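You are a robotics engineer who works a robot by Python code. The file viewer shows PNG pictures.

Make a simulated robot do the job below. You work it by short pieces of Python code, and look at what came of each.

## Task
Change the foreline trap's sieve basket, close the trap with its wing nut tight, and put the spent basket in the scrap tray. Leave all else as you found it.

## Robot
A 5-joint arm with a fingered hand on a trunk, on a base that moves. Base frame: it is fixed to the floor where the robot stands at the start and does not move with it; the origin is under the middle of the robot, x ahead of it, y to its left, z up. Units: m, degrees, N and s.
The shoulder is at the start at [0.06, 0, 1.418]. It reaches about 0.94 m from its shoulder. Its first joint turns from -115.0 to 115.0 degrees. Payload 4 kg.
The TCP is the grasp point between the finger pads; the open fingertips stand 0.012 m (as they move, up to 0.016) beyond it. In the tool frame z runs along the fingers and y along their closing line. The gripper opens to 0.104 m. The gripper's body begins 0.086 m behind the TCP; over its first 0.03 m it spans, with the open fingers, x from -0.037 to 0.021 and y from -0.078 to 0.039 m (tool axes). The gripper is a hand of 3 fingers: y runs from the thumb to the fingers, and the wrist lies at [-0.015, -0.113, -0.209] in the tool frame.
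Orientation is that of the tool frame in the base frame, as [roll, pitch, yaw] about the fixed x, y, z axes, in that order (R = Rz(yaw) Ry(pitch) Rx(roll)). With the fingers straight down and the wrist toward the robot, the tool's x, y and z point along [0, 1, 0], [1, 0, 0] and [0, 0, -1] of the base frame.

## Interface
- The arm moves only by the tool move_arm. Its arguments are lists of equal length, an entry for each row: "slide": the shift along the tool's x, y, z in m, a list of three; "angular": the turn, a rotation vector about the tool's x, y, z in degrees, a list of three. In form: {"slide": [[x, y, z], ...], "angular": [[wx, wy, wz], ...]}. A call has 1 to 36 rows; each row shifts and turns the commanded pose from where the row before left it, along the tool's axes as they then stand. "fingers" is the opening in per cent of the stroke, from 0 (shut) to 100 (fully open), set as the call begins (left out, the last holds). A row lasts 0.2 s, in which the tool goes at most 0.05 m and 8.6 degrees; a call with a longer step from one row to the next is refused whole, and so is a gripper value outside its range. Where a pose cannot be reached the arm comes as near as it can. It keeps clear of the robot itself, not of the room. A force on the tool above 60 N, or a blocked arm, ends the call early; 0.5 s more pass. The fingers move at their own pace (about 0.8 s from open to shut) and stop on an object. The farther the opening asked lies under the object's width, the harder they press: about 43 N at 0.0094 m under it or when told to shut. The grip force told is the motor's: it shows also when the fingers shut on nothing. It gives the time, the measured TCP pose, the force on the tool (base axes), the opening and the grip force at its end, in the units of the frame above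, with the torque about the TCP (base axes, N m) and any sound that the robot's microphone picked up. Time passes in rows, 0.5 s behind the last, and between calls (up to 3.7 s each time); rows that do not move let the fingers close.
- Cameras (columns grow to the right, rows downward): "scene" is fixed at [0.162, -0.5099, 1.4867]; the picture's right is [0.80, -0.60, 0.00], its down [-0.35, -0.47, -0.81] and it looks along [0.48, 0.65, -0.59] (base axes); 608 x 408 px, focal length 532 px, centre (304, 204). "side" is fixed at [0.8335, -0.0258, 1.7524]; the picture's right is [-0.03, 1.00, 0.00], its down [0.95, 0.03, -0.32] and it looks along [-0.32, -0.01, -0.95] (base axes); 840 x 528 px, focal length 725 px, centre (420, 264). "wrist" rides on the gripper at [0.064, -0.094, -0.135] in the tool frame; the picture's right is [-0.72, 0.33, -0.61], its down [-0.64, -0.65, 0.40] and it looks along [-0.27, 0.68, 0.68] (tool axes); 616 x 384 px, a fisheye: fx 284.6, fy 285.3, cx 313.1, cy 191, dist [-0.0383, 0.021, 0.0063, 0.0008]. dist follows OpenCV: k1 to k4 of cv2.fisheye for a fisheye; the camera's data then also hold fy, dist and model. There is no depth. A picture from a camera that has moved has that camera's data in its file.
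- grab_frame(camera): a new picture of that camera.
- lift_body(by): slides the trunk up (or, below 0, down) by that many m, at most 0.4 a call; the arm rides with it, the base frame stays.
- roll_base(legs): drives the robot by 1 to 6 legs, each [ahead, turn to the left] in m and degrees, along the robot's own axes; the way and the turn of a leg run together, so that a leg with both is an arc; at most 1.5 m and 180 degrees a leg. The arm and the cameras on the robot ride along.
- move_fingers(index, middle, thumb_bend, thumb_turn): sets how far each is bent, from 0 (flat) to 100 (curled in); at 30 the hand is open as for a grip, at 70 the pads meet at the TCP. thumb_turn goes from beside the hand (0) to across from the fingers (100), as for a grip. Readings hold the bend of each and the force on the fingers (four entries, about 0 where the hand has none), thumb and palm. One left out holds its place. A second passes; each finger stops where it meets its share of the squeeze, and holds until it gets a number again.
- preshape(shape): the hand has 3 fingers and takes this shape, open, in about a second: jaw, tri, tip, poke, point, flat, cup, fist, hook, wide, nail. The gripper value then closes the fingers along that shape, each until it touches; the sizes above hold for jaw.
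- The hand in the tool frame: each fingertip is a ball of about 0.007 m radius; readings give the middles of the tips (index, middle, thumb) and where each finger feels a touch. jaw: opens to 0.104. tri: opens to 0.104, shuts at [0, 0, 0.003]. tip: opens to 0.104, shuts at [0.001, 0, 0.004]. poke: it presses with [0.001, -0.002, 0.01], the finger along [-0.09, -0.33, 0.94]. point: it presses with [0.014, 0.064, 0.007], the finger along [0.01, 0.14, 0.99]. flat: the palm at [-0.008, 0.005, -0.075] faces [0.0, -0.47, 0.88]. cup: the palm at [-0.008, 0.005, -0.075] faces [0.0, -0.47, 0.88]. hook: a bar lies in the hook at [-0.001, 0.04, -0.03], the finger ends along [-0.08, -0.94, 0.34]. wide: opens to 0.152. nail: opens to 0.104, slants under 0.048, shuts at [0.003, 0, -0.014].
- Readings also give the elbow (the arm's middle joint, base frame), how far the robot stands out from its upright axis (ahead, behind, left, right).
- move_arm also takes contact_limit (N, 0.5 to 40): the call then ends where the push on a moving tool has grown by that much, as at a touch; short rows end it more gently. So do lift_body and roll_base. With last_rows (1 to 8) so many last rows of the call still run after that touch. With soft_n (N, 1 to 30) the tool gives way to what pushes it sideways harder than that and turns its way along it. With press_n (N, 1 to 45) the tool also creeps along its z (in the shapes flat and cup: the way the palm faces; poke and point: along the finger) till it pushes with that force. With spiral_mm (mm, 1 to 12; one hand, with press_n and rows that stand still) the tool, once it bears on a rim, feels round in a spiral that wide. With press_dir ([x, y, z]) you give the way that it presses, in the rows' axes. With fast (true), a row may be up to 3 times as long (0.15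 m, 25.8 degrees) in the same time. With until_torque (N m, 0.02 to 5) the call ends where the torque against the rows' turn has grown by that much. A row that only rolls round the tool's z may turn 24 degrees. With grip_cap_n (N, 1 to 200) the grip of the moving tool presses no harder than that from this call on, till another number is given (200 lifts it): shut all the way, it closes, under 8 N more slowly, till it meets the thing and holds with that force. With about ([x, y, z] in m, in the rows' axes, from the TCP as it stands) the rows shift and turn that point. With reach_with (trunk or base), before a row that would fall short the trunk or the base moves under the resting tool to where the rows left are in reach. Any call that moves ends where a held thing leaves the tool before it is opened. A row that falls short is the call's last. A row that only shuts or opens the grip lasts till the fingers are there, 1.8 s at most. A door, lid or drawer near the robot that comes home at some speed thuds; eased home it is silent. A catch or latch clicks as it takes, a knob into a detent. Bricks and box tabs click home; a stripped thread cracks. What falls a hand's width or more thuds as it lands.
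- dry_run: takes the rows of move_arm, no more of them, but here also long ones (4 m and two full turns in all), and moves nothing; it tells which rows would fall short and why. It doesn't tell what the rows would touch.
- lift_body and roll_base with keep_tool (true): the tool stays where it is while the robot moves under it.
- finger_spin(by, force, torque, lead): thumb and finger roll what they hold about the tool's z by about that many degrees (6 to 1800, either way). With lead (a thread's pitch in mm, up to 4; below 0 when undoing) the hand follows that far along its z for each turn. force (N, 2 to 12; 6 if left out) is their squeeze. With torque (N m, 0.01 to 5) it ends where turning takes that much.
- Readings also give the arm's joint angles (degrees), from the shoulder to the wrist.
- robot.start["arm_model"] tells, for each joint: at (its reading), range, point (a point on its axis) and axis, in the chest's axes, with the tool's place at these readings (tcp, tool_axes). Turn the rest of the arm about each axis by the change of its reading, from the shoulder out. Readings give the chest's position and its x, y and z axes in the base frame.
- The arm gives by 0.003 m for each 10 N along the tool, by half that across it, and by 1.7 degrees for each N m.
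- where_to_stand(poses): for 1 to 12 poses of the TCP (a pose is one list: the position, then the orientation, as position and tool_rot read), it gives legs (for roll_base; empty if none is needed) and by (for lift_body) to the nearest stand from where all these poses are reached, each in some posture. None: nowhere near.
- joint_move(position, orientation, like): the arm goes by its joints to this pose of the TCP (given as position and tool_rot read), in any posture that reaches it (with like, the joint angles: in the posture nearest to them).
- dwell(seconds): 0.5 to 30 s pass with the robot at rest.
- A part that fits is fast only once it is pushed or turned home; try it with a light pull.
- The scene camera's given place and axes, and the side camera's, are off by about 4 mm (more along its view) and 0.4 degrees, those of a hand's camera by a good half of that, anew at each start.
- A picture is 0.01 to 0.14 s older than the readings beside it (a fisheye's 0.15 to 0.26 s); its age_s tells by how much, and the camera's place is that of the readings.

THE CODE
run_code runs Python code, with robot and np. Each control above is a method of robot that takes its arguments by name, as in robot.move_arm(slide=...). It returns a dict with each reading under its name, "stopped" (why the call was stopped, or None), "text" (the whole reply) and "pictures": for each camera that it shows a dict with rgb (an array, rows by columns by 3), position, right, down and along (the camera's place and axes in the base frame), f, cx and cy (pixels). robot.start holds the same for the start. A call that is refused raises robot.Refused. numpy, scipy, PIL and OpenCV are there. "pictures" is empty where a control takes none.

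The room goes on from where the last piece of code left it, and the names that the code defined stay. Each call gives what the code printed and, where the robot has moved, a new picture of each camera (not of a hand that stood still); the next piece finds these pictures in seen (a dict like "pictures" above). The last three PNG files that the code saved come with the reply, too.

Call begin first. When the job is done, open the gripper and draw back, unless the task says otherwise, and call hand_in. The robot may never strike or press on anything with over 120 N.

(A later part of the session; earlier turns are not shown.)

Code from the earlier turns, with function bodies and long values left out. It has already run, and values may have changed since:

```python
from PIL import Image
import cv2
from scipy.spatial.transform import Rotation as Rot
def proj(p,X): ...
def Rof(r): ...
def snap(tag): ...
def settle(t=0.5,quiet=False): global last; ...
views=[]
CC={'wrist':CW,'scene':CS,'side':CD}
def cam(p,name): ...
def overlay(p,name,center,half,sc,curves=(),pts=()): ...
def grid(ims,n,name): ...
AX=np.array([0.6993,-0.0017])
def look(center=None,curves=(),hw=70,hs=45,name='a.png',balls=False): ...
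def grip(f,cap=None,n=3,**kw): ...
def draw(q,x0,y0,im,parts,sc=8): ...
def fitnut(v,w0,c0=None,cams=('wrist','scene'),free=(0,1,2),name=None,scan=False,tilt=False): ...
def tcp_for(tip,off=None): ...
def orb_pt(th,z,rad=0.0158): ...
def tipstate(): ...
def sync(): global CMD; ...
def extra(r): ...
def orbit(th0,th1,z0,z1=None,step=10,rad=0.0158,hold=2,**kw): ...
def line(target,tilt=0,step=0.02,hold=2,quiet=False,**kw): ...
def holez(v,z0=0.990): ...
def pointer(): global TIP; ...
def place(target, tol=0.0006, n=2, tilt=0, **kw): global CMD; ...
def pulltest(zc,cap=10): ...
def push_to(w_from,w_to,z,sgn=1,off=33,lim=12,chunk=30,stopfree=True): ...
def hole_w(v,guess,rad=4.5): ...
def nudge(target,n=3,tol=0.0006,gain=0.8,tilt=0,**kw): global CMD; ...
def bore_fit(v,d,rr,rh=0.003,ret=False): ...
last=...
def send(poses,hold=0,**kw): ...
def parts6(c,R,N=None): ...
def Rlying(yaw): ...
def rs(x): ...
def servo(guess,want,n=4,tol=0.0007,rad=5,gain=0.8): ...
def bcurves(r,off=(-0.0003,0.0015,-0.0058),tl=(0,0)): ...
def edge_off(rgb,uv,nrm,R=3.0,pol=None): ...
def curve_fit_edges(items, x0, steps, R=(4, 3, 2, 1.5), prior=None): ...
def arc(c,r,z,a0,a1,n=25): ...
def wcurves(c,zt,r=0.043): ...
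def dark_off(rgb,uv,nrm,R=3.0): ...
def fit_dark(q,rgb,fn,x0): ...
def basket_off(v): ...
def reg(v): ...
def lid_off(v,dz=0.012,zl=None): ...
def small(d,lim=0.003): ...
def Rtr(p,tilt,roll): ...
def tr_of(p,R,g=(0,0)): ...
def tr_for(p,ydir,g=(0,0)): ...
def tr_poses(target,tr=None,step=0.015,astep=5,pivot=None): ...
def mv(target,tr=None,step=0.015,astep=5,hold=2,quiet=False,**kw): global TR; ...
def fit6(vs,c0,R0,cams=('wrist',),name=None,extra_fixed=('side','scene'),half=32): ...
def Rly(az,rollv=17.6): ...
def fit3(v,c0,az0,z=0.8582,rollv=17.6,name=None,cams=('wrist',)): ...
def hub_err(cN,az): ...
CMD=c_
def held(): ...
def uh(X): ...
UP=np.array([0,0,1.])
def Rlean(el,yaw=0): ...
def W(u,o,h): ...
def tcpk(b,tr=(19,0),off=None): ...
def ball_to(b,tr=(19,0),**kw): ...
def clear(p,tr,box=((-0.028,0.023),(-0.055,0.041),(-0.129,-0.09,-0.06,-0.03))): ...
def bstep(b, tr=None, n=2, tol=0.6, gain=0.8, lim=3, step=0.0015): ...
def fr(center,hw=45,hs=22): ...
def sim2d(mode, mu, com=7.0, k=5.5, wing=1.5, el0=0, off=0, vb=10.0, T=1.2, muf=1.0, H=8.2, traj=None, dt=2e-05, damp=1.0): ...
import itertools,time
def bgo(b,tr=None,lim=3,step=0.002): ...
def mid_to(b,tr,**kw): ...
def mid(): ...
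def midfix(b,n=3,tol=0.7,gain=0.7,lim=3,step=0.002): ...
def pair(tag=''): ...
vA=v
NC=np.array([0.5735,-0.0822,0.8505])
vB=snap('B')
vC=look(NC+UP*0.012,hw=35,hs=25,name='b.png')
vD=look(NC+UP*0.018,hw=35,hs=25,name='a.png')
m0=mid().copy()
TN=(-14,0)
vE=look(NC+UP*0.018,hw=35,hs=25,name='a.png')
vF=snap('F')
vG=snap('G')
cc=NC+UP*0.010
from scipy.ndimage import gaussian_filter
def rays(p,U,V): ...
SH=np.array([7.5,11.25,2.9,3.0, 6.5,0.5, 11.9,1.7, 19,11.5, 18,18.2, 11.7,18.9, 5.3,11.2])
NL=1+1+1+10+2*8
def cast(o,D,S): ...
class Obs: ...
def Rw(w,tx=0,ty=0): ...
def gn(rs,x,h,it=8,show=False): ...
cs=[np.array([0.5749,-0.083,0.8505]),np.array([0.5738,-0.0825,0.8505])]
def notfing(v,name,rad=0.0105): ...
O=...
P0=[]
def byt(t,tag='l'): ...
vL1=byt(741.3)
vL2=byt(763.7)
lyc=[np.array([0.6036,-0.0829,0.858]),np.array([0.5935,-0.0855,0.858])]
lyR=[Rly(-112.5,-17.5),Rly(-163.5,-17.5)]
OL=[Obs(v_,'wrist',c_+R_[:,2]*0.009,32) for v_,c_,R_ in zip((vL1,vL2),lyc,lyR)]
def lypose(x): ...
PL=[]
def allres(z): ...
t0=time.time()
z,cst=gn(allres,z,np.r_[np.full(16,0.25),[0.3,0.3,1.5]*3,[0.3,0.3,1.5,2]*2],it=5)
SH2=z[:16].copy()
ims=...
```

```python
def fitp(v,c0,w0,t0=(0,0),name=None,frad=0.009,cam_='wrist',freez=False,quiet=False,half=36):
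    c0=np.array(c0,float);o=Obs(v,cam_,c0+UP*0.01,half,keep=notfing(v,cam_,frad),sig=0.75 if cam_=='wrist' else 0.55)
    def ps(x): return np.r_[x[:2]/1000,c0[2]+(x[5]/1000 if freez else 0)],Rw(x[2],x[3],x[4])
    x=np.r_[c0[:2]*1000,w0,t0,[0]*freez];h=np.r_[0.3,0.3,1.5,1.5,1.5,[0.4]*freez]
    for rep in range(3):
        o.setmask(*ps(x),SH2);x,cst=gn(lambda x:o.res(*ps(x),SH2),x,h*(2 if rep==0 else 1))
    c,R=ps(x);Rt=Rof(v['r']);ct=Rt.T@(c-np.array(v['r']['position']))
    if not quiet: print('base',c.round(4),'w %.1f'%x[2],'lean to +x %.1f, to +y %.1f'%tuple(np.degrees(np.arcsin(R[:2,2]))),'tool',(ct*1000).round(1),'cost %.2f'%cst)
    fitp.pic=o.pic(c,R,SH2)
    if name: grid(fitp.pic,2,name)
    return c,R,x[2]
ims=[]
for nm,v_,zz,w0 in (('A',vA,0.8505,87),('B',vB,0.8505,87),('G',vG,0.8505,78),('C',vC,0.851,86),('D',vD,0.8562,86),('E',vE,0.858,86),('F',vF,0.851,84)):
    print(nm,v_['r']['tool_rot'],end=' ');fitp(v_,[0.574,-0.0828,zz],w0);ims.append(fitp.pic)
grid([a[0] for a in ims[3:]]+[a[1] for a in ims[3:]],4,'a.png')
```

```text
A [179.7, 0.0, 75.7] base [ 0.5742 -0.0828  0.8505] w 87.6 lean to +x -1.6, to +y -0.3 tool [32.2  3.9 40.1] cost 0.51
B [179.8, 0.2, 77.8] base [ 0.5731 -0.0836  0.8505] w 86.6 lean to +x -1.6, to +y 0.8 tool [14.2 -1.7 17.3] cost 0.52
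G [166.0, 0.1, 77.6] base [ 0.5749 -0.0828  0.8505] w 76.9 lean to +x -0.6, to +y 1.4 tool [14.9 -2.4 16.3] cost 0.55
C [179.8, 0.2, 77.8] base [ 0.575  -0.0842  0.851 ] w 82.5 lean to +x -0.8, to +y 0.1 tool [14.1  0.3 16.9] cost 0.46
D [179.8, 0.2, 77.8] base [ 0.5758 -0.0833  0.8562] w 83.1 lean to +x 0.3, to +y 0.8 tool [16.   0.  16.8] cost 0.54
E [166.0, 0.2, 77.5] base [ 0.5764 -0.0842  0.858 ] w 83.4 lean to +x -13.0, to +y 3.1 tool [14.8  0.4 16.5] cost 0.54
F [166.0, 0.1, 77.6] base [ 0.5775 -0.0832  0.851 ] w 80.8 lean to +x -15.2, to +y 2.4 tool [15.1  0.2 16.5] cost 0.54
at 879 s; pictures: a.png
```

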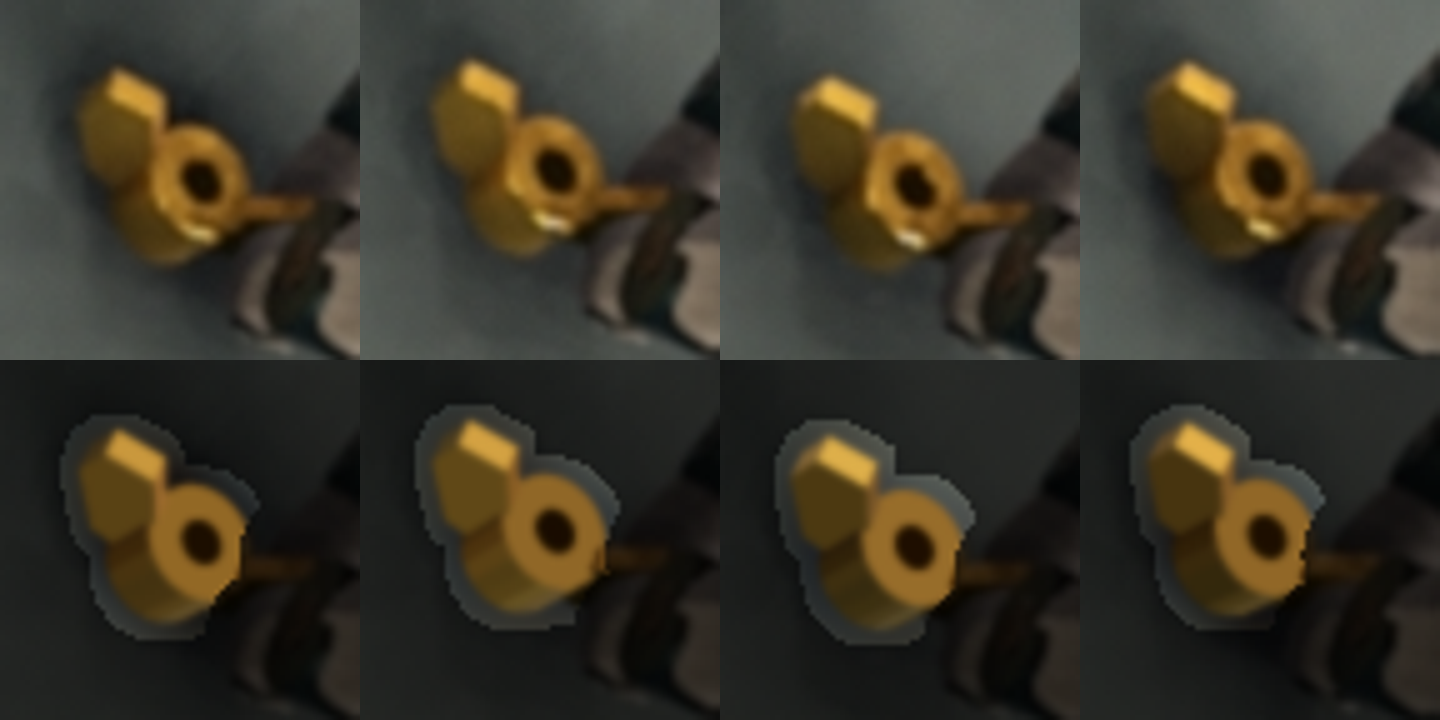

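```python
grip(13,cap=6,n=3)
NC=np.array([0.5749,-0.0826,0.8505]);w=78.
e_=np.array([np.cos(np.radians(w)),np.sin(np.radians(w)),0])
G1=NC-e_*0.0146+UP*0.013+np.array([-0.001,0.0005,0])
mid_to(G1+UP*0.002,(0,0),astep=2.5,contact_limit=3)
midfix(G1)
vB=snap('B');c,R,w=fitp(vB,NC,78)
Rt=Rof(last);print('tips mid in tool',(np.array(last['fingertips'][0])+last['fingertips'][2])/2)
```

```text
t 879.9 pos [0.5702, -0.097, 0.8669] rot [166.0, 0.1, 77.6] F [0.1, -1.2, -1.3] T [0.0, 0.0, 0.01] open 0.0108 g 0.0 ff [0.1, 0.0, 0.0, 0.0, 0.0, 0.1] STOP: None
   > mean force: [0.35, -0.04, -0.06]
   tips [[0.0008, 0.0142, 0.0045], [-0.008, -0.0048, -0.047], [-0.0004, -0.0148, 0.0035]] [64.0, 93.0, 67.0, 100.0]
index [ 3.4 57.2 14.1] thumb [-25.1  62.8  14.9] mid [-10.8  60.   14.5] want [-10.4  59.6  15. ] F [0.13, 0.04, -0.12] ff [0.1, 0.0, 0.0, 0.2, 0.1, 0.0] None
mid err [-0.5  0.4 -0.5] F [0.28, -0.2, 0.08] ff [0.1, 0.1, 0.0, 0.0, 0.0, 0.0] None
base [ 0.5748 -0.0835  0.8505] w 77.5 lean to +x -1.6, to +y 1.3 tool [13.4  1.4 16.5] cost 0.57
tips mid in tool [ 0.0002 -0.0003  0.004 ]
at 884 s; pictures: scene, wrist, side
```

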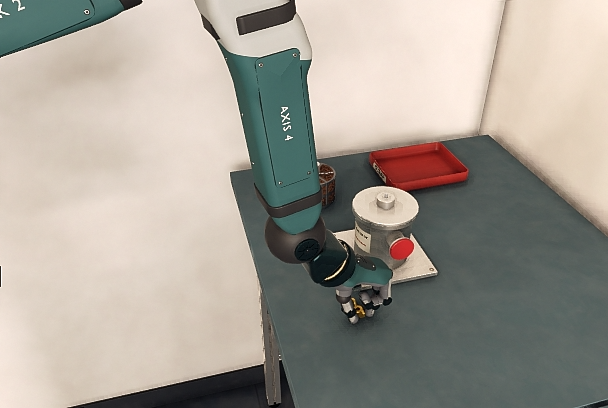

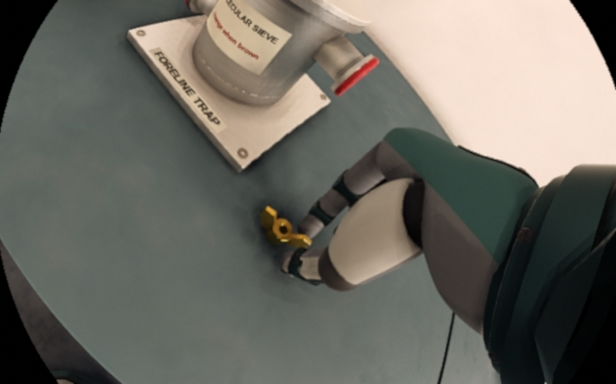

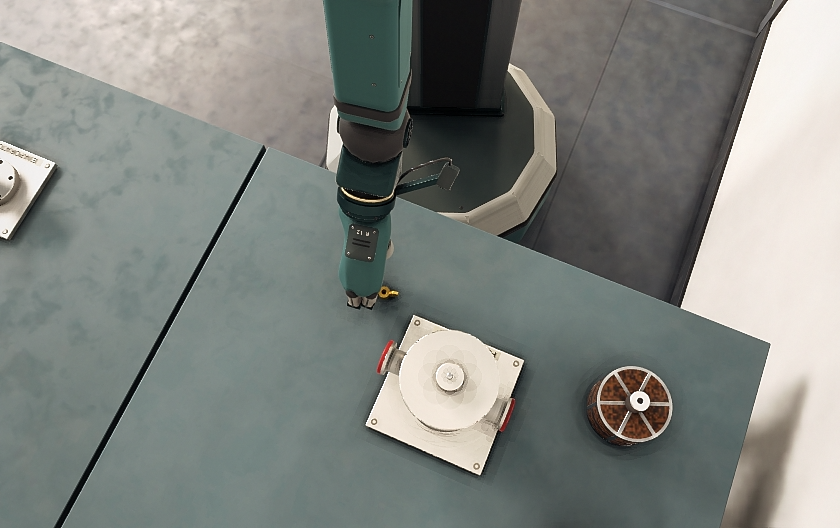

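```python
grip(0,cap=7,n=8);settle(1.0);print(last['fingertips'])
vC=snap('C');z_g=last['position'][2];c,R,w=fitp(vC,NC,80);ims=[fitp.pic]
HN=z_g-0.8505;print('TCP over base',HN)
mv(CMD[0]+UP*0.007,step=0.002,hold=3);settle(2.0);print(last['fingertips'])
def heldfit(v=None,w0=None,**k):
    v=v or snap('h');r=v['r'];Rt=Rof(r);c0=np.array(r['position'])+Rt@np.array([0.0145,0.0005,HN])
    w0=np.degrees(np.arctan2(Rt[1,0],Rt[0,0]))+3 if w0 is None else w0
    return fitp(v,c0,w0,**k)
c,R,w=heldfit();ims.append(fitp.pic)
mv(CMD[0]+[0.0,0.02,0],step=0.01,hold=2);mv(CMD[0]+[0.0,-0.02,0],step=0.01,hold=2);settle(2.0)
c,R,w=heldfit();ims.append(fitp.pic)
grid([a[0] for a in ims]+[a[1] for a in ims],3,'a.png')
```

```text
t 886.1 pos [0.5706, -0.0962, 0.867] rot [179.7, 0.2, 77.9] F [0.1, -1.0, -0.3] T [0.01, -0.01, 0.02] open 0.0 g 6.3 ff [7.3, 0.0, 0.0, 0.0, 7.2, 0.0] STOP: None
   > mean force: [0.2, -0.05, 0.03]
   > touch: [[0.0007, 0.0031, 0.0036], -, [0.0001, -0.001, 0.004]]
   tips [[0.0029, 0.0082, 0.0047], [-0.0088, -0.0035, -0.0578], [0.0, -0.0059, 0.0025]] [69.0, 100.0, 70.0, 100.0]
t 887.1 pos [0.5706, -0.0962, 0.8669] rot [179.7, 0.2, 77.9] F [-0.7, 0.0, 0.2] T [-0.02, 0.0, 0.03] open 0.0 g 7.4 ff [7.3, 0.1, 0.1, 0.0, 7.3, 0.0] STOP: None
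   > mean force: [0.07, -0.15, -0.01]
   > touch: [[0.0009, 0.003, 0.004], -, [0.0004, -0.0011, 0.0042]]
[[0.0029, 0.0082, 0.0047], [-0.0097, -0.0017, -0.0593], [0.0, -0.0059, 0.0025]]
base [ 0.5731 -0.0835  0.8505] w 80.8 lean to +x -2.6, to +y 1.4 tool [13.  -0.4 16.4] cost 0.50
TCP over base 0.01639999999999997
t 888.6 pos [0.5713, -0.096, 0.8751] rot [179.7, 0.1, 77.9] F [0.3, -0.2, -0.2] T [0.04, -0.03, 0.01] open 0.0 g 7.1 ff [7.5, 0.0, 0.1, 0.0, 7.6, 0.0] STOP: None
   > mean force: [0.09, -0.06, -0.42]
   > touch: [[0.0013, 0.002, 0.0033], -, [0.0016, -0.0008, 0.0027]]
t 890.6 pos [0.5713, -0.096, 0.875] rot [179.7, 0.1, 77.9] F [-0.6, 0.0, 0.1] T [0.0, 0.02, -0.01] open 0.0 g 7.0 ff [7.6, 0.1, 0.0, 0.0, 7.7, 0.1] STOP: None
   > mean force: [-0.06, -0.14, -0.23]
   > touch: [[0.0003, 0.0027, 0.0037], -, [0.0016, -0.0007, 0.0026]]
[[0.0029, 0.0082, 0.0047], [-0.0097, -0.0017, -0.0593], [0.0014, -0.0052, 0.0024]]
base [ 0.5742 -0.0811  0.8586] w 79.1 lean to +x -1.7, to +y 1.2 tool [15.2 -0.4 16.4] cost 0.45
t 891.7 pos [0.5687, -0.074, 0.8733] rot [179.6, 0.1, 80.1] F [-0.2, 0.3, -0.4] T [0.0, -0.01, -0.02] open 0.0 g 6.9 ff [7.6, 0.1, 0.0, 0.0, 7.6, 0.1] STOP: None
   > mean force: [0.06, -0.41, 0.07]
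   > touch: [[0.0012, 0.0025, 0.0036], -, [0.0007, -0.0008, 0.0027]]
t 892.8 pos [0.5703, -0.0952, 0.8742] rot [179.7, 0.1, 78.0] F [1.2, 0.2, -0.3] T [-0.02, 0.04, 0.0] open 0.0 g 6.7 ff [7.7, 0.1, 0.1, 0.0, 7.6, 0.1] STOP: None
   > mean force: [-0.28, 0.03, -0.09]
   > touch: [[0.0014, 0.0024, 0.0036], -, [0.0013, -0.0009, 0.0027]]
t 894.8 pos [0.5702, -0.0954, 0.8742] rot [179.7, 0.1, 78.0] F [0.3, 0.1, -1.0] T [0.02, 0.01, 0.01] open 0.0 g 7.8 ff [7.6, 0.0, 0.0, 0.0, 7.6, 0.0] STOP: None
   > mean force: [0.03, -0.1, -0.31]
   > touch: [[0.0, 0.0031, 0.0042], -, [0.0011, -0.001, 0.0029]]
base [ 0.5743 -0.0815  0.8578] w 79.6 lean to +x -0.7, to +y 1.4 tool [14.4  1.  16.4] cost 0.55
at 895 s; pictures: scene, wrist, side, a.png
```

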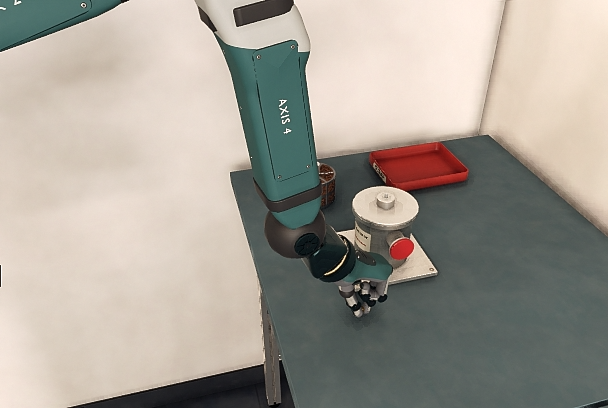

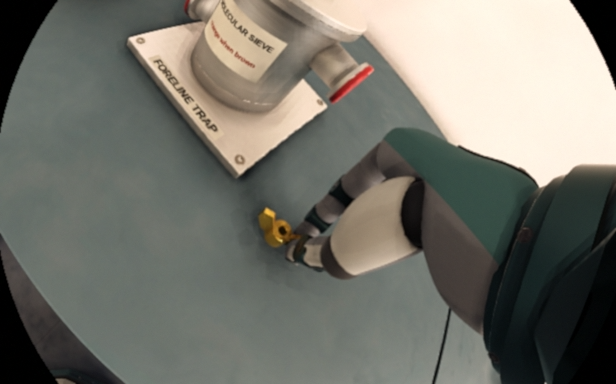

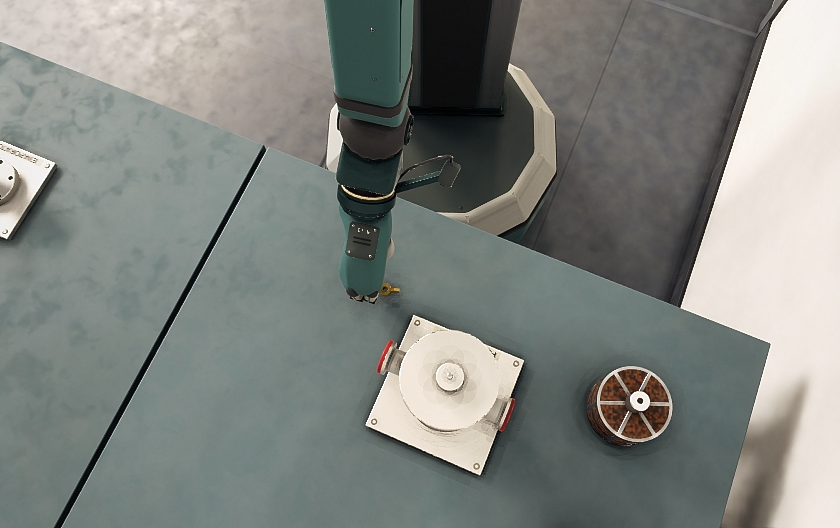

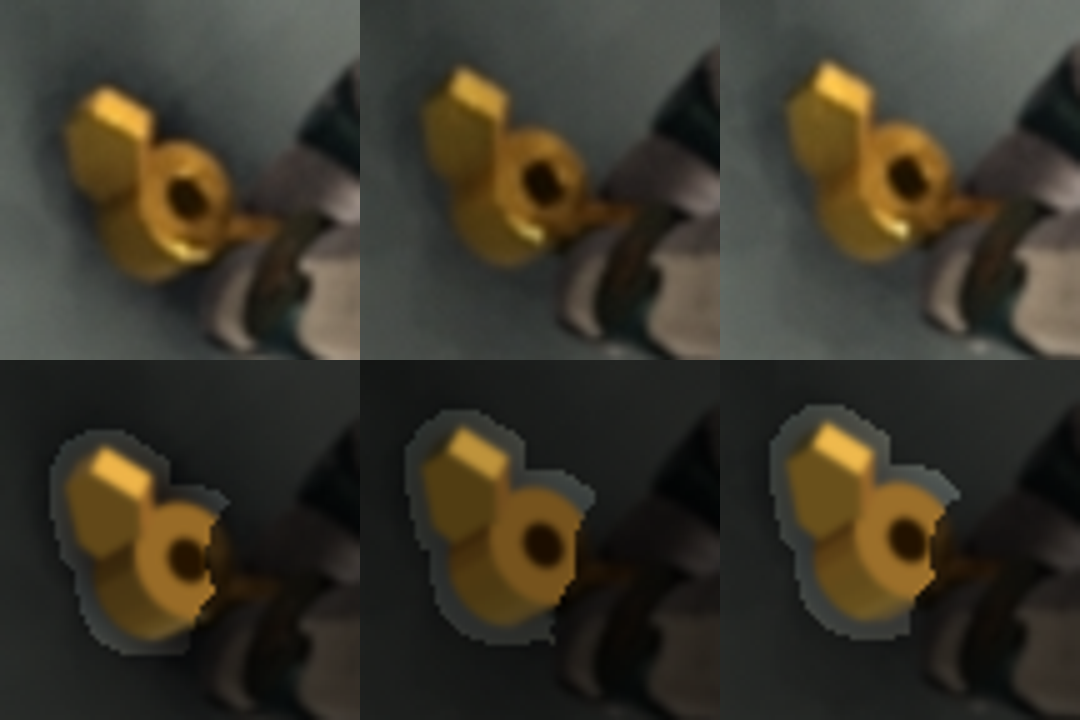

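```python
def okw():
    f=last['finger forces'];o=f[0]>3 and f[4]>3
    if not o: print('GRIP LOST?',f)
    return o
NT=np.array([0.0145,0.0003,HN])
def nut_to(b,**kw):
    kw.setdefault('quiet',True);kw.setdefault('hold',3)
    r=mv(tcpk(b,(0,0),NT),tr=(0,0),**kw)
    print('nut base ~',(np.array(r['position'])+Rof(r)@NT).round(4),'F',r.get('mean force'),'ff',r['finger forces'][0],r['finger forces'][4],r['stopped']);return r
nut_to([0.575,-0.07,0.93],step=0.01)
if okw(): nut_to([0.60,-0.04,1.0],step=0.01)
if okw(): nut_to([AX[0],AX[1],1.003],step=0.008)
settle(1.0)
v=look([*AX[:2],0.995],hw=45,hs=25,name='a.png');c,R,w=heldfit(v,name='f.png')
grid([overlay(v['side'],'side',np.array([*AX[:2],0.99]),35,10)],1,'b.png')
```

```text
nut base ~ [ 0.5716 -0.069   0.9295] F [0.0, -0.04, -0.16] ff 7.6 7.7 None
nut base ~ [ 0.5991 -0.0394  0.9995] F [-0.14, -0.21, -0.11] ff 7.6 7.6 None
nut base ~ [0.696  0.0004 1.0035] F [0.16, -0.13, -0.26] ff 7.5 7.4 None
t 904.1 pos [0.6947, -0.0141, 1.0198] rot [179.7, 0.0, 87.2] F [0.3, 0.7, -0.2] T [0.04, 0.01, 0.0] open 0.0 g 7.3 ff [7.3, 0.1, 0.0, 0.1, 7.5, 0.0] STOP: None
   > mean force: [0.03, 0.14, -0.01]
   > touch: [[0.0014, 0.0034, 0.0043], -, [0.0014, -0.0011, 0.0027]]
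base [ 0.6963 -0.0014  1.0034] w 87.9 lean to +x -1.1, to +y 2.2 tool [12.8  0.9 16.4] cost 0.81
at 904 s; pictures: scene, wrist, side, a.png, f.png, b.png
```

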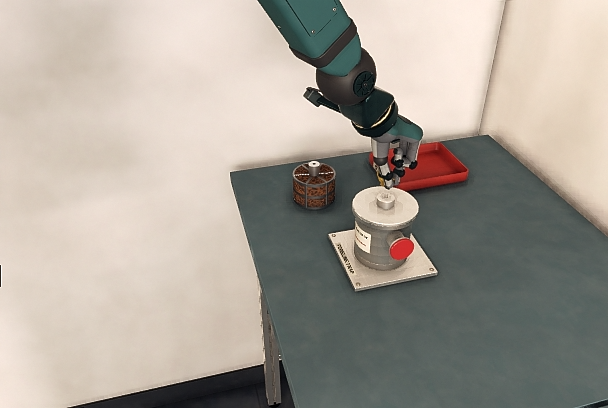

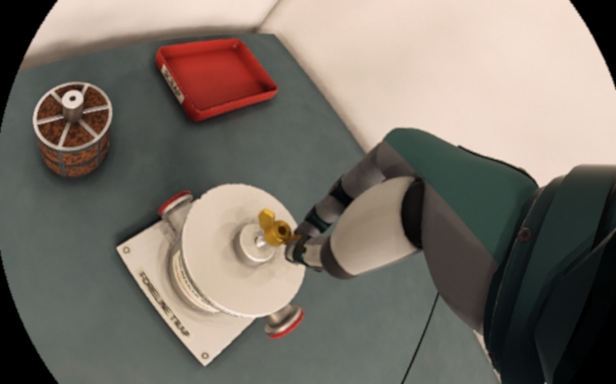

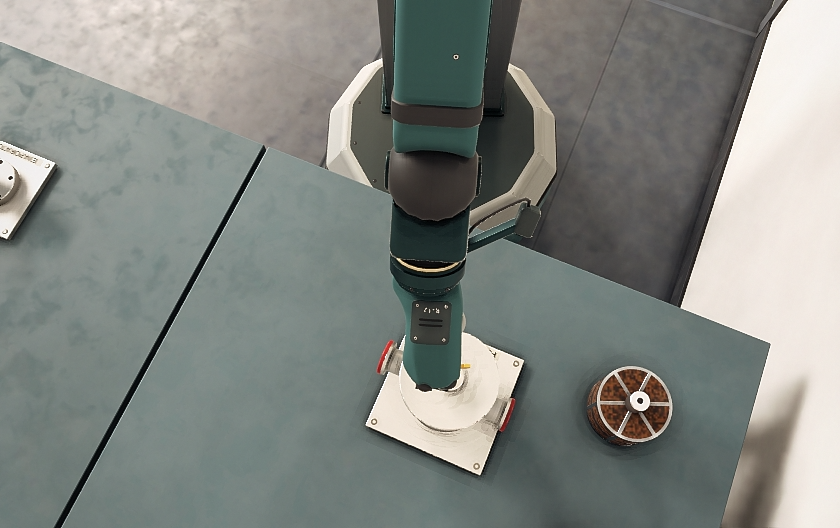

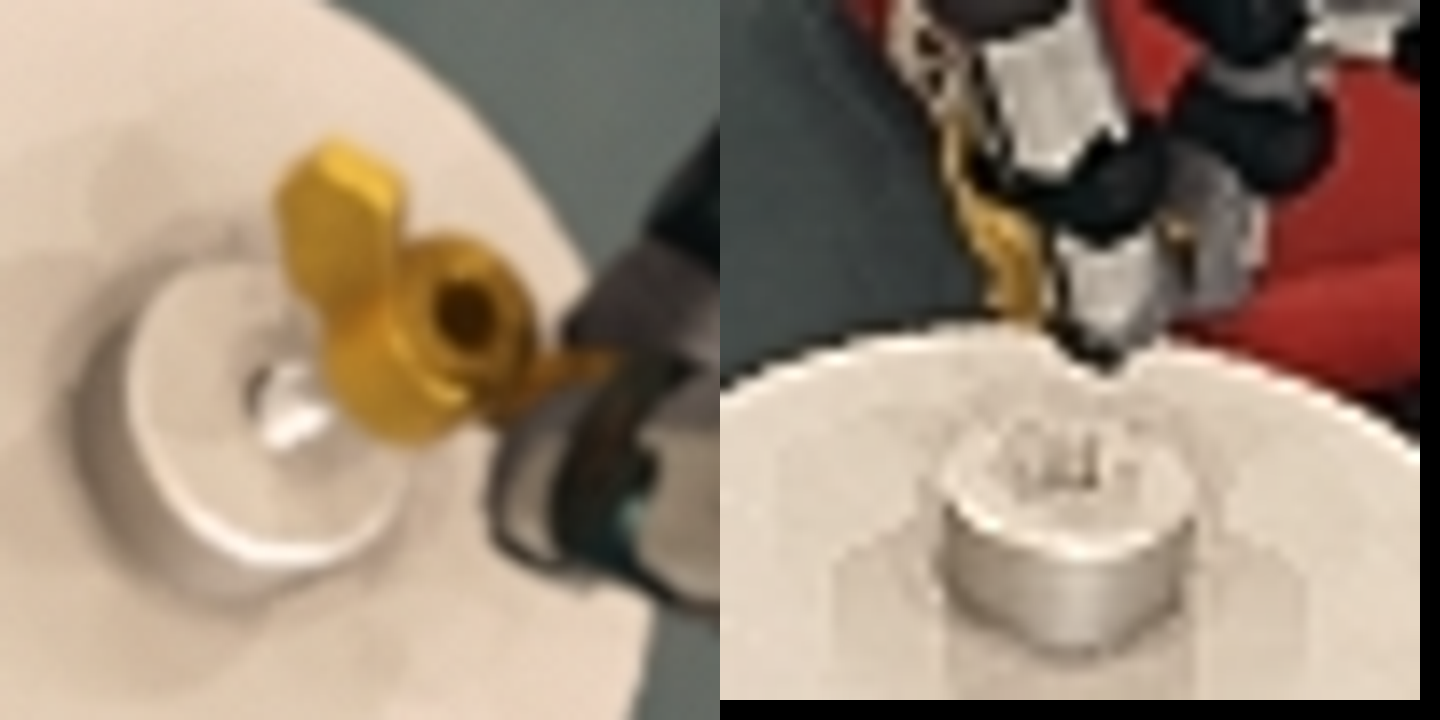

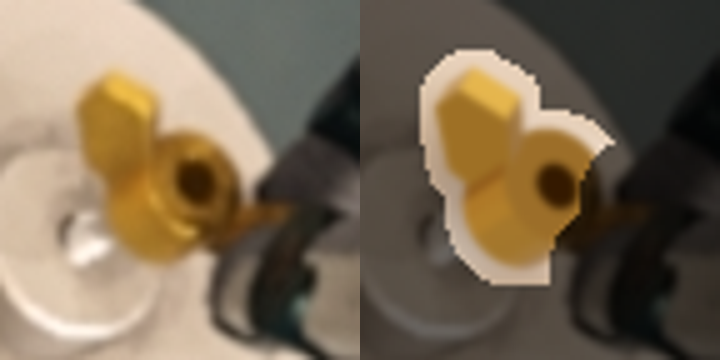

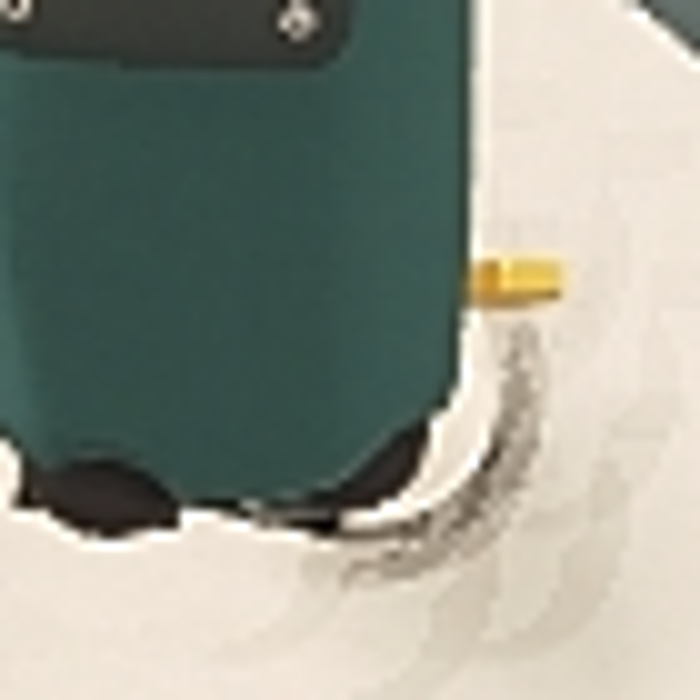

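```python
BS=np.array([15.0,15.2,0.8,3.0,4.5,2.5])  # boss r, boss h, chamfer, rod r, rod cyl h, cone h (mm); origin at boss top
NB=3+12+12+6+6
def castb(o,D,S):
    r,h,ch,rr,h1,h2=S;N=len(D);T=np.full(N,1e9);L=np.zeros(N,int);az0=np.arctan2(o[1],o[0])
    def sect(q,n,full):
        an=(np.arctan2(q[:,1],q[:,0])-az0+np.pi)%(2*np.pi)-np.pi
        return np.clip(((an/(2*np.pi if full else np.pi)+.5)*n).astype(int),0,n-1)
    def cone(r0,z0,r1,z1,l0,n,full):
        k=(r1-r0)/(z1-z0);ro=r0+k*(o[2]-z0);rd=k*D[:,2]
        a=(D[:,:2]**2).sum(1)-rd**2;b=D[:,:2]@o[:2]-ro*rd;c=o[:2]@o[:2]-ro**2;ds=b*b-a*c
        for sg in (-1,1):
            tt=(-b+sg*np.sqrt(np.maximum(ds,0)))/a;z=o[2]+D[:,2]*tt;m=(ds>0)&(z>z0)&(z<z1)&(tt<T)&(tt>0)
            T[m]=tt[m];L[m]=l0+sect(o[:2]+D[m,:2]*tt[m,None],n,full)
    tt=(0-o[2])/D[:,2];q=np.hypot(*(o[:2]+D[:,:2]*tt[:,None]).T);m=q<r-ch;T[m]=tt[m];L[m]=np.where(q[m]<rr+0.6,2,1)
    cone(r,-ch,r-ch,0,3,12,True);cone(r,-h,r+1e-6,-ch,15,12,False);cone(rr,0,rr+1e-6,h1,27,6,False);cone(rr,h1,0.01,h1+h2,33,6,True)
    return L
class ObsB(Obs):
    def cov(s,c,R,S):
        L=castb((s.o-c)*1000,s.D,S);n,ss=s.n,s.ss
        idx=(np.arange(n*ss)//ss);pix=(idx[:,None]*n+idx[None,:]).ravel()
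        A=np.bincount(pix*NB+L,minlength=n*n*NB).reshape(n,n,NB)/ss**2
        return gaussian_filter(A,(s.sig,s.sig,0),mode='nearest')
    def res(s,c,R,S,img=False):
        A=s.cov(c,R,S);X=np.concatenate([A[...,2:],A[...,:1]*s.B,A[...,1:2]*s.B],-1);Xm=X[s.m];y=s.im[s.m]
        pr=np.tile([y.mean(0)],(X.shape[-1],1));co=pr+np.linalg.solve(Xm.T@Xm+0.02*np.eye(X.shape[-1]),Xm.T@(y-Xm@pr))
        if img: return X@co
        e=(Xm@co-y)/6;return (np.sign(e)*np.sqrt(2*(np.sqrt(1+e*e)-1))).ravel()
def obsb(v,frad=0.0105):
    o=ObsB(v,'wrist',np.array([*AX[:2],0.974]),36,keep=notfing(v,'wrist',frad),ss=3)
    im=o.im;gold=((im[...,0]-im[...,2])/np.maximum(im[...,0],30)>0.36)|(im.max(-1)<70)
    gold=cv2.morphologyEx(gold.astype(np.uint8),cv2.MORPH_CLOSE,np.ones((5,5),np.uint8))
    o.keep&=~(cv2.dilate(gold,np.ones((5,5),np.uint8))>0);return o
def fitboss(v,S=None,quiet=False):
    S=BS if S is None else S;o=obsb(v);ps=lambda x:np.r_[x/1000,0.978];x=np.array(AX[:2])*1000
    for rep in range(3):
        o.setmask(ps(x),None,S);x,cst=gn(lambda x:o.res(ps(x),None,S),x,np.array([0.3,0.3])*(2 if rep==0 else 1))
    fitboss.pic=o.pic(ps(x),None,S);fitboss.o=o
    if not quiet: print('boss',x.round(2),'cost %.2f'%cst)
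    return ps(x)
b=fitboss(v);ims=[fitboss.pic];o=fitboss.o
z,cst=gn(lambda z:np.r_[o.res(np.r_[z[:2]/1000,0.978],None,z[2:]),(z[2:]-BS)*2],np.r_[b[:2]*1000,BS],np.r_[0.3,0.3,0.2,0.4,0.2,0.2,0.4,0.4]);print(z.round(2),cst)
ims.append(o.pic(np.r_[z[:2]/1000,0.978],None,z[2:]))
grid([a[0] for a in ims]+[a[1] for a in ims],2,'a.png')
print([(i,x['tag'],x['r']['t'],np.round(x['r']['position'],3).tolist()) for i,x in enumerate(views) if x['r']['t']<420])
```

```text
boss [700.12  -1.13] cost 0.78
[700.42  -1.44  15.15  15.22   1.52   3.74   3.94   1.58] 0.6411201659929755
[(0, 'A', 7.5, [0.701, -0.007, 1.042]), (1, 'B', 9.1, [0.622, -0.068, 1.016]), (2, 'C', 11.0, [0.656, 0.06, 1.031]), (3, 'D', 14.0, [0.582, -0.201, 1.001]), (4, 'E', 16.0, [0.538, -0.139, 1.039]), (5, 'F', 18.6, [0.7, -0.081, 1.08]), (6, 'tip14', 24.7, [0.699, -0.003, 1.039]), (7, 'l', 27.6, [0.699, -0.003, 1.039]), (8, 'l', 31.1, [0.7, -0.002, 0.99]), (9, 'l', 33.5, [0.699, -0.002, 0.99]), (10, 'l', 36.1, [0.702, -0.003, 0.99]), (11, 'l', 41.1, [0.701, -0.003, 0.99]), (12, 'n1', 44.0, [0.7, -0.003, 1.027]), (13, 'l', 57.4, [0.672, 0.015, 0.994]), (14, 'l', 71.8, [0.659, -0.012, 0.996]), (15, 'n2', 74.5, [0.702, -0.001, 1.046]), (16, 'l', 78.3, [0.702, -0.001, 1.046]), (17, 'l', 80.6, [0.702, -0.001, 1.046]), (18, 'bore', 85.7, [0.785, -0.078, 1.01]), (19, 'bore', 89.3, [0.754, -0.079, 1.011]), (20, 'bore', 93.0, [0.73, -0.078, 1.01]), (21, 'bore', 97.2, [0.781, -0.117, 1.011]), (22, 'bore', 101.2, [0.788, -0.041, 1.01]), (23, 'l', 127.7, [0.644, 0.005, 1.03]), (24, 'l', 154.7, [0.692, -0.009, 1.042]), (25, 'l', 166.4, [0.701, -0.004, 0.992]), (26, 'l', 199.6, [0.69, -0.011, 1.037]), (27, 'l', 228.1, [0.689, -0.008, 1.037]), (28, 'h', 232.7, [0.7, -0.002, 1.003]), (29, 'h', 234.2, [0.7, -0.001, 0.994]), (30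, 'l', 234.2, [0.7, -0.001, 0.994]), (31, 'l', 239.8, [0.698, -0.004, 0.993]), (32, 'l', 263.2, [0.692, -0.011, 1.042]), (33, 'sh', 271.8, [0.691, -0.012, 1.061]), (34, 'sh', 279.3, [0.691, -0.012, 1.061]), (35, 'h', 290.6, [0.698, -0.001, 1.01]), (36, 'l', 292.3, [0.7, 0.0, 0.996]), (37, 'l', 297.6, [0.7, 0.001, 0.995]), (38, 'nut_on', 298.7, [0.7, 0.0, 0.996]), (39, 'l', 302.1, [0.698, -0.001, 1.006]), (40, 'l', 308.4, [0.546, -0.069, 0.882]), (41, 'lying', 316.0, [0.571, -0.099, 0.911]), (42, 'lying', 322.8, [0.6, -0.134, 0.988]), (43, 'lying', 329.9, [0.53, -0.074, 0.906]), (44, 'lid0', 340.3, [0.699, -0.0, 1.042]), (45, 'l', 344.7, [0.699, -0.001, 0.996]), (46, 'lid_on', 352.6, [0.699, -0.002, 0.975]), (47, 'l', 357.8, [0.7, -0.003, 0.981]), (48, 'l', 364.0, [0.697, -0.002, 1.037]), (49, 'l', 378.0, [0.736, -0.195, 0.87]), (50, 'open', 388.2, [0.698, -0.002, 1.05]), (51, 'l', 400.3, [0.699, -0.001, 0.949]), (52, 'spent_in', 404.4, [0.698, -0.001, 0.947]), (53, 'l', 419.6, [0.698, -0.001, 1.036])]
at 904 s; pictures: a.png
```

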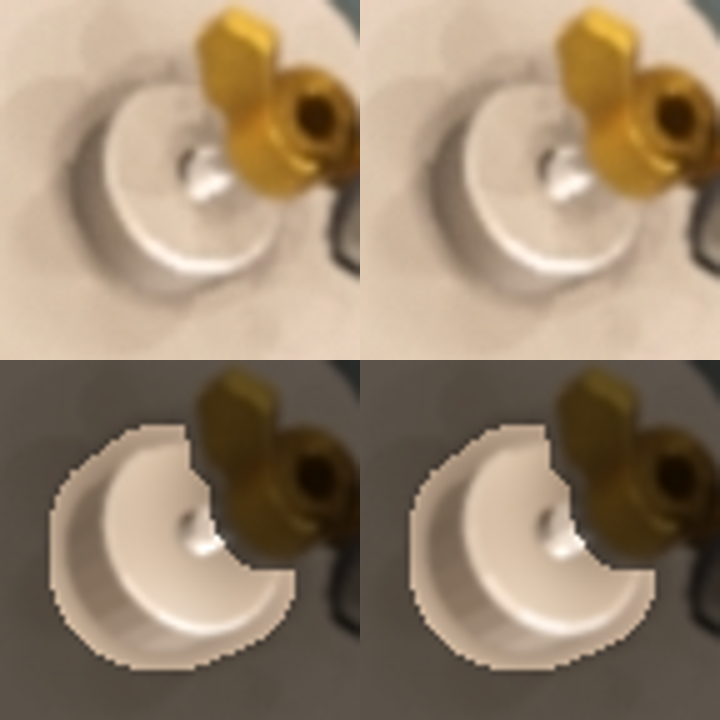

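```python
BS=np.array([15.1,15.2,1.4,3.4,4.0,2.0]);vNow=v
ims=[]
for i,zz in ((0,0.978),(6,0.978),(7,0.978),(12,0.978),(32,0.982),(33,0.982),(34,0.982),(35,0.982)):
    x=views[i]
    if 'fingertips' not in x['r']: print(i,'no tips');continue
    w0=fitnut(x,68.7 if i<20 else 60,c0=[*AX[:2],zz],cams=('wrist',),free=(0,1),scan=i>20)[0]
    c,R,w=fitp(x,[*AX[:2],zz],w0);b=fitboss(x);print(i,'nut-boss',((c-b)*1000).round(1));ims.append((fitp.pic,fitboss.pic))
grid([a[0][0] for a in ims[::2]]+[a[0][1] for a in ims[::2]]+[a[1][1] for a in ims[::2]],len(ims[::2]),'a.png')
```

```text
nut w 68.8 base [ 0.7001 -0.0022  0.978 ] cost 15.2 
base [ 0.7009 -0.0024  0.978 ] w 69.7 lean to +x -4.4, to +y -0.7 tool [ 4.5 -0.1 64.1] cost 0.74
boss [699.95  -2.34] cost 0.52
0 nut-boss [ 1.  -0.1  0. ]
nut w 68.9 base [ 0.6999 -0.0014  0.978 ] cost 21.3 
base [ 0.701  -0.0016  0.978 ] w 69.4 lean to +x -5.6, to +y 0.3 tool [ 1.2  2.1 60.9] cost 0.67
boss [699.72  -1.41] cost 0.48
6 nut-boss [ 1.3 -0.2  0. ]
nut w 67.2 base [ 0.7    -0.0009  0.978 ] cost 58.4 
base [ 0.7011 -0.0017  0.978 ] w 68.0 lean to +x -6.7, to +y 0.5 tool [ 1.1  2.1 60.9] cost 0.74
boss [699.76  -1.32] cost 0.52
7 nut-boss [ 1.3 -0.4  0. ]
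nut w 74.5 base [ 0.6999 -0.0024  0.978 ] cost 20.6 
base [ 0.7008 -0.002   0.978 ] w 76.0 lean to +x -4.1, to +y -2.7 tool [ 0.9  0.4 48.7] cost 1.07
boss [700.01  -2.49] cost 0.56
12 nut-boss [0.8 0.5 0. ]
nut w 115.7 base [ 0.6991 -0.0026  0.982 ] cost 30.5 
base [ 0.6991 -0.0022  0.982 ] w 117.2 lean to +x -1.5, to +y -3.2 tool [ 9.5  7.2 59.6] cost 0.76
boss [699.47  -3.03] cost 0.60
32 nut-boss [-0.4  0.9  4. ]
nut w 115.3 base [ 0.7006 -0.0015  0.982 ] cost 24.4 
base [ 0.7009 -0.001   0.982 ] w 116.5 lean to +x -2.6, to +y -3.9 tool [10.9  9.6 79. ] cost 0.66
boss [700.76  -1.87] cost 0.62
33 nut-boss [0.1 0.9 4. ]
nut w 115.3 base [ 0.7006 -0.0014  0.982 ] cost 24.6 
base [ 0.7007 -0.0011  0.982 ] w 116.7 lean to +x -1.8, to +y -3.4 tool [10.8  9.4 79. ] cost 0.68
boss [700.75  -1.83] cost 0.63
34 nut-boss [-0.1  0.7  4. ]
nut w 115.2 base [ 0.701  -0.0015  0.982 ] cost 29.9 
base [ 0.7011 -0.0014  0.982 ] w 117.2 lean to +x -2.2, to +y -1.7 tool [-0.7  2.8 27.9] cost 0.85
boss [699.39  -1.66] cost 1.08
35 nut-boss [1.7 0.3 4. ]
at 904 s; pictures: a.png
```

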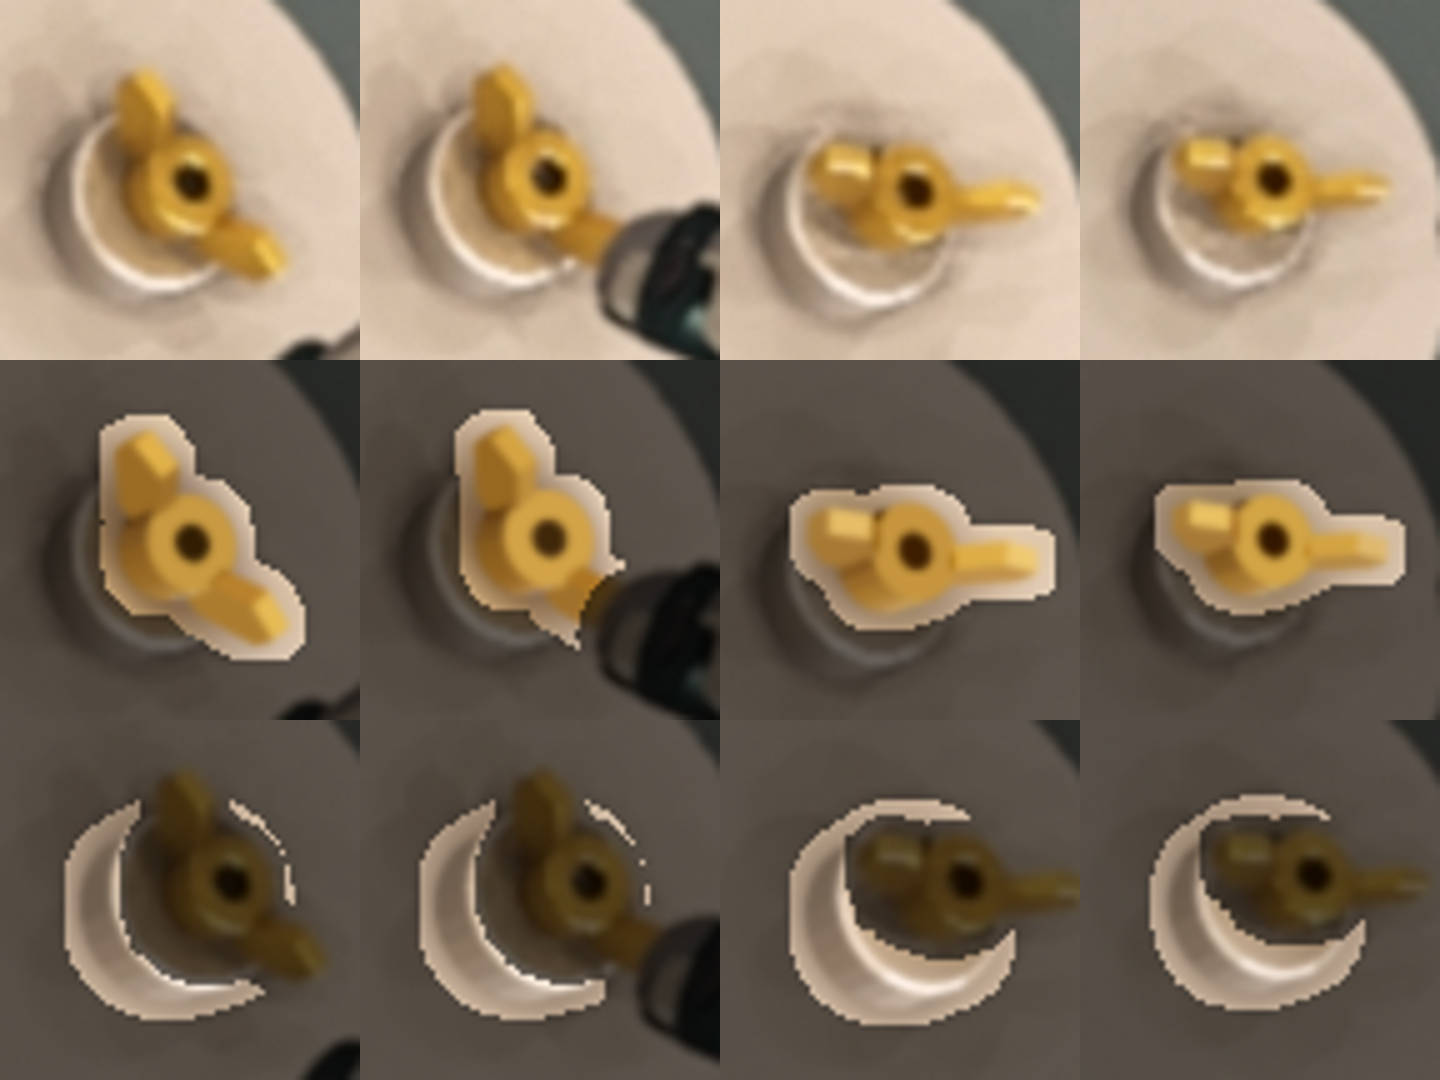

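```python
def offs(name=None,quiet=True):
    v=snap('o');c,R,w=heldfit(v,quiet=True);b=fitboss(v,quiet=True);top=c+R[:,2]*0.01135
    e=((top-b)[:2]+(c-b)[:2]*0.3)/1.3
    print('t',last['t'],'tcp',last['position'],'base z %.4f'%c[2],'top-boss',((top-b)[:2]*1000).round(1),'base-boss',((c-b)[:2]*1000).round(1),'lean',np.degrees(np.arcsin(R[:2,2])).round(1),'w %.0f'%w,'F',last.get('mean force'))
    offs.pics=getattr(offs,'pics',[])+[(fitp.pic[0],fitboss.pic[0])];offs.v=v
    return e
offs.pics=[]
mv(CMD[0]+[0.003,-0.0003,-0.011],step=0.003,hold=4,quiet=True);settle(0.5,quiet=True)
for i in range(4):
    e=offs()
    if np.abs(e).max()<0.0005: break
    mv(CMD[0]-small(np.r_[e*0.7,0]),hold=4,quiet=True);settle(0.5,quiet=True)
grid([p[1] for p in offs.pics],4,'a.png')
```

```text
t 906.3 tcp [0.6978, -0.0145, 1.0081] base z 0.9917 top-boss [-0.3 -0.1] base-boss [-1.3 -0.6] lean [5.  2.6] w 91 F [-0.02, 0.12, -0.35]
t 907.9 tcp [0.6978, -0.0145, 1.0081] base z 0.9917 top-boss [-0.3 -0.2] base-boss [-1.4 -0.8] lean [5.6 3.3] w 90 F [-0.1, -0.42, -0.64]
t 909.7 tcp [0.6978, -0.0145, 1.0081] base z 0.9917 top-boss [-0.9  0.1] base-boss [-2.3 -0.3] lean [7.2 2.2] w 95 F [0.22, 0.14, -0.15]
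t 911.3 tcp [0.7, -0.0138, 1.0078] base z 0.9914 top-boss [0.5 0.3] base-boss [-1.1 -0. ] lean [8.  1.9] w 97 F [0.14, -0.08, -0.17]
at 911 s; pictures: scene, wrist, side, a.png
```

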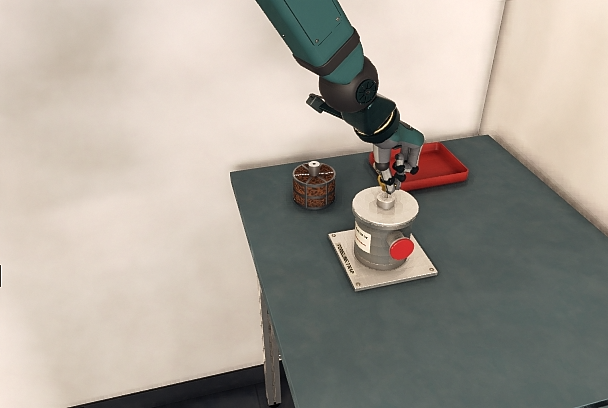

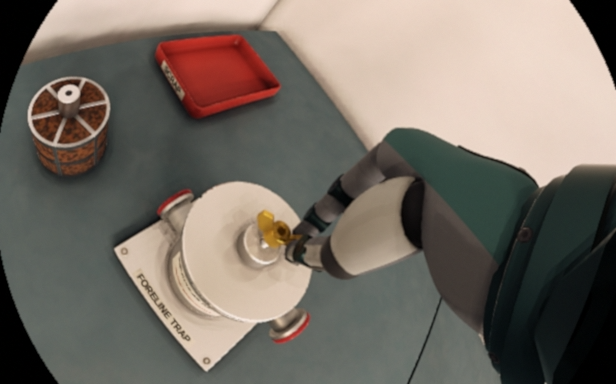

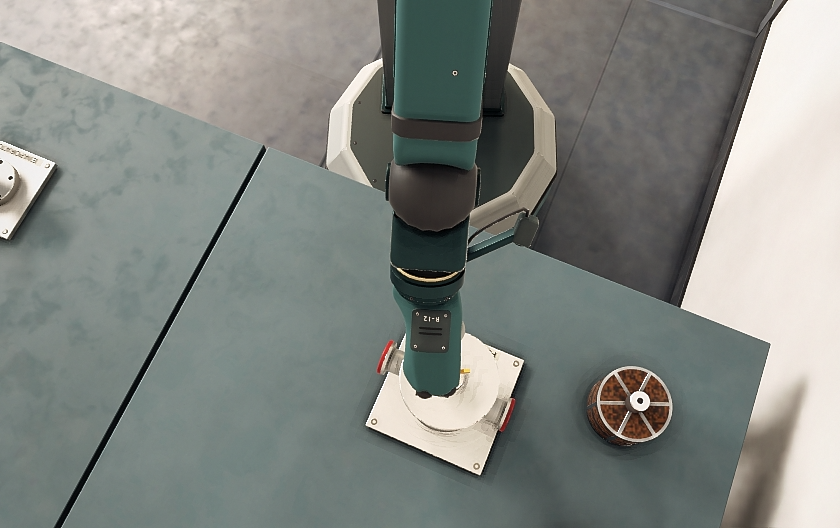

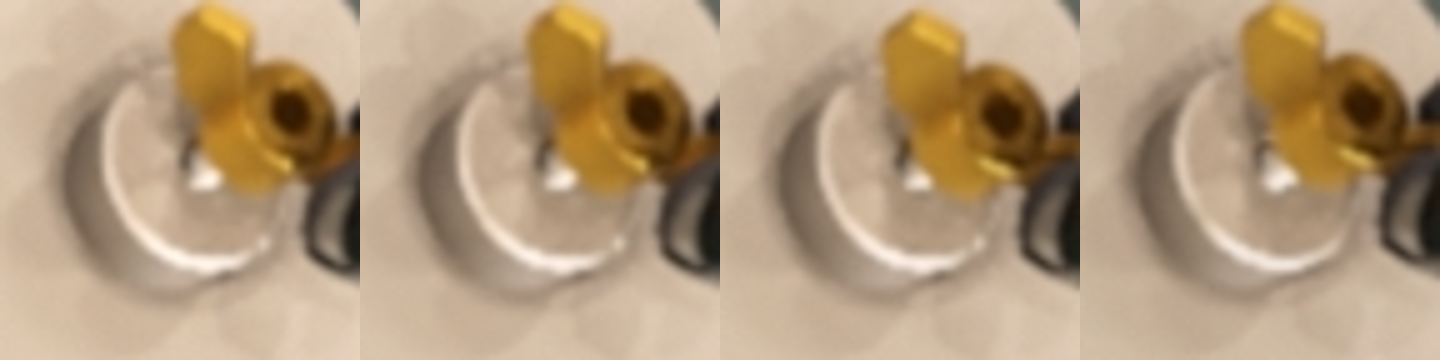

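```python
vs=[x for x in views if x['r']['t']>890]
print([(x['tag'],x['r']['t'],x['r']['fingertips'][0],x['r']['fingertips'][2]) for x in vs])
grid([overlay(x['wrist'],'wrist',np.array([282.,236]),30,6) for x in vs[-7:]]+[fitp.pic[1]],4,'a.png')
print(last['text'])
```

```text
[('h', 890.6, [0.0029, 0.0082, 0.0047], [0.0014, -0.0052, 0.0024]), ('h', 894.8, [0.0029, 0.0082, 0.0047], [0.0014, -0.0052, 0.0024]), ('l', 904.1, [0.0017, 0.0067, 0.0036], [0.0014, -0.0052, 0.0024]), ('o', 906.3, [0.0017, 0.0067, 0.0036], [0.0014, -0.0052, 0.0024]), ('o', 907.9, [0.0017, 0.0067, 0.0036], [0.0014, -0.0052, 0.0024]), ('o', 909.7, [0.0017, 0.0067, 0.0036], [0.0014, -0.0052, 0.0024]), ('o', 911.3, [0.0017, 0.0067, 0.0036], [0.0014, -0.0052, 0.0024])]
t: 911.3
position: [0.7, -0.0138, 1.0078]
tool_rot: [179.7, -0.1, 87.3]
wrist_force: [0.3, -0.8, 0.0]
mean force: [0.14, -0.08, -0.17]
ft_torque: [0.0, 0.01, -0.01]
opening: 0.0
grasp_force: 7.0
shape: tip
bend: [69.0, 100.0, 70.0, 100.0]
finger forces: [7.2, 0.0, 0.1, 0.0, 7.2, 0.1]
fingertips: [[0.0017, 0.0067, 0.0036], [-0.0097, -0.0017, -0.0593], [0.0014, -0.0052, 0.0024]]
touch: [[0.0025, 0.003, 0.0037], -, [0.0, -0.0013, 0.0026]]
joint angles: [2.7, 53.4, 0.0, 92.3, 0.0, -3.0, 0.1]
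elbow: [0.3531, -0.0136, 1.4891]
trunk travel left (down, up): [-0.83, 0.16]
robot x, y, heading: [-0.0009, -0.001, 0.2]
stands out: [0.742, 0.286, 0.326, 0.326]
chest position: [0.0006, -0.0015, 1.3161]
chest axes: [[1.0, 0.0, -0.0001], [0.0, 1.0, -0.0001], [0.0001, 0.0001, 1.0]]
at 911 s; pictures: a.png
```

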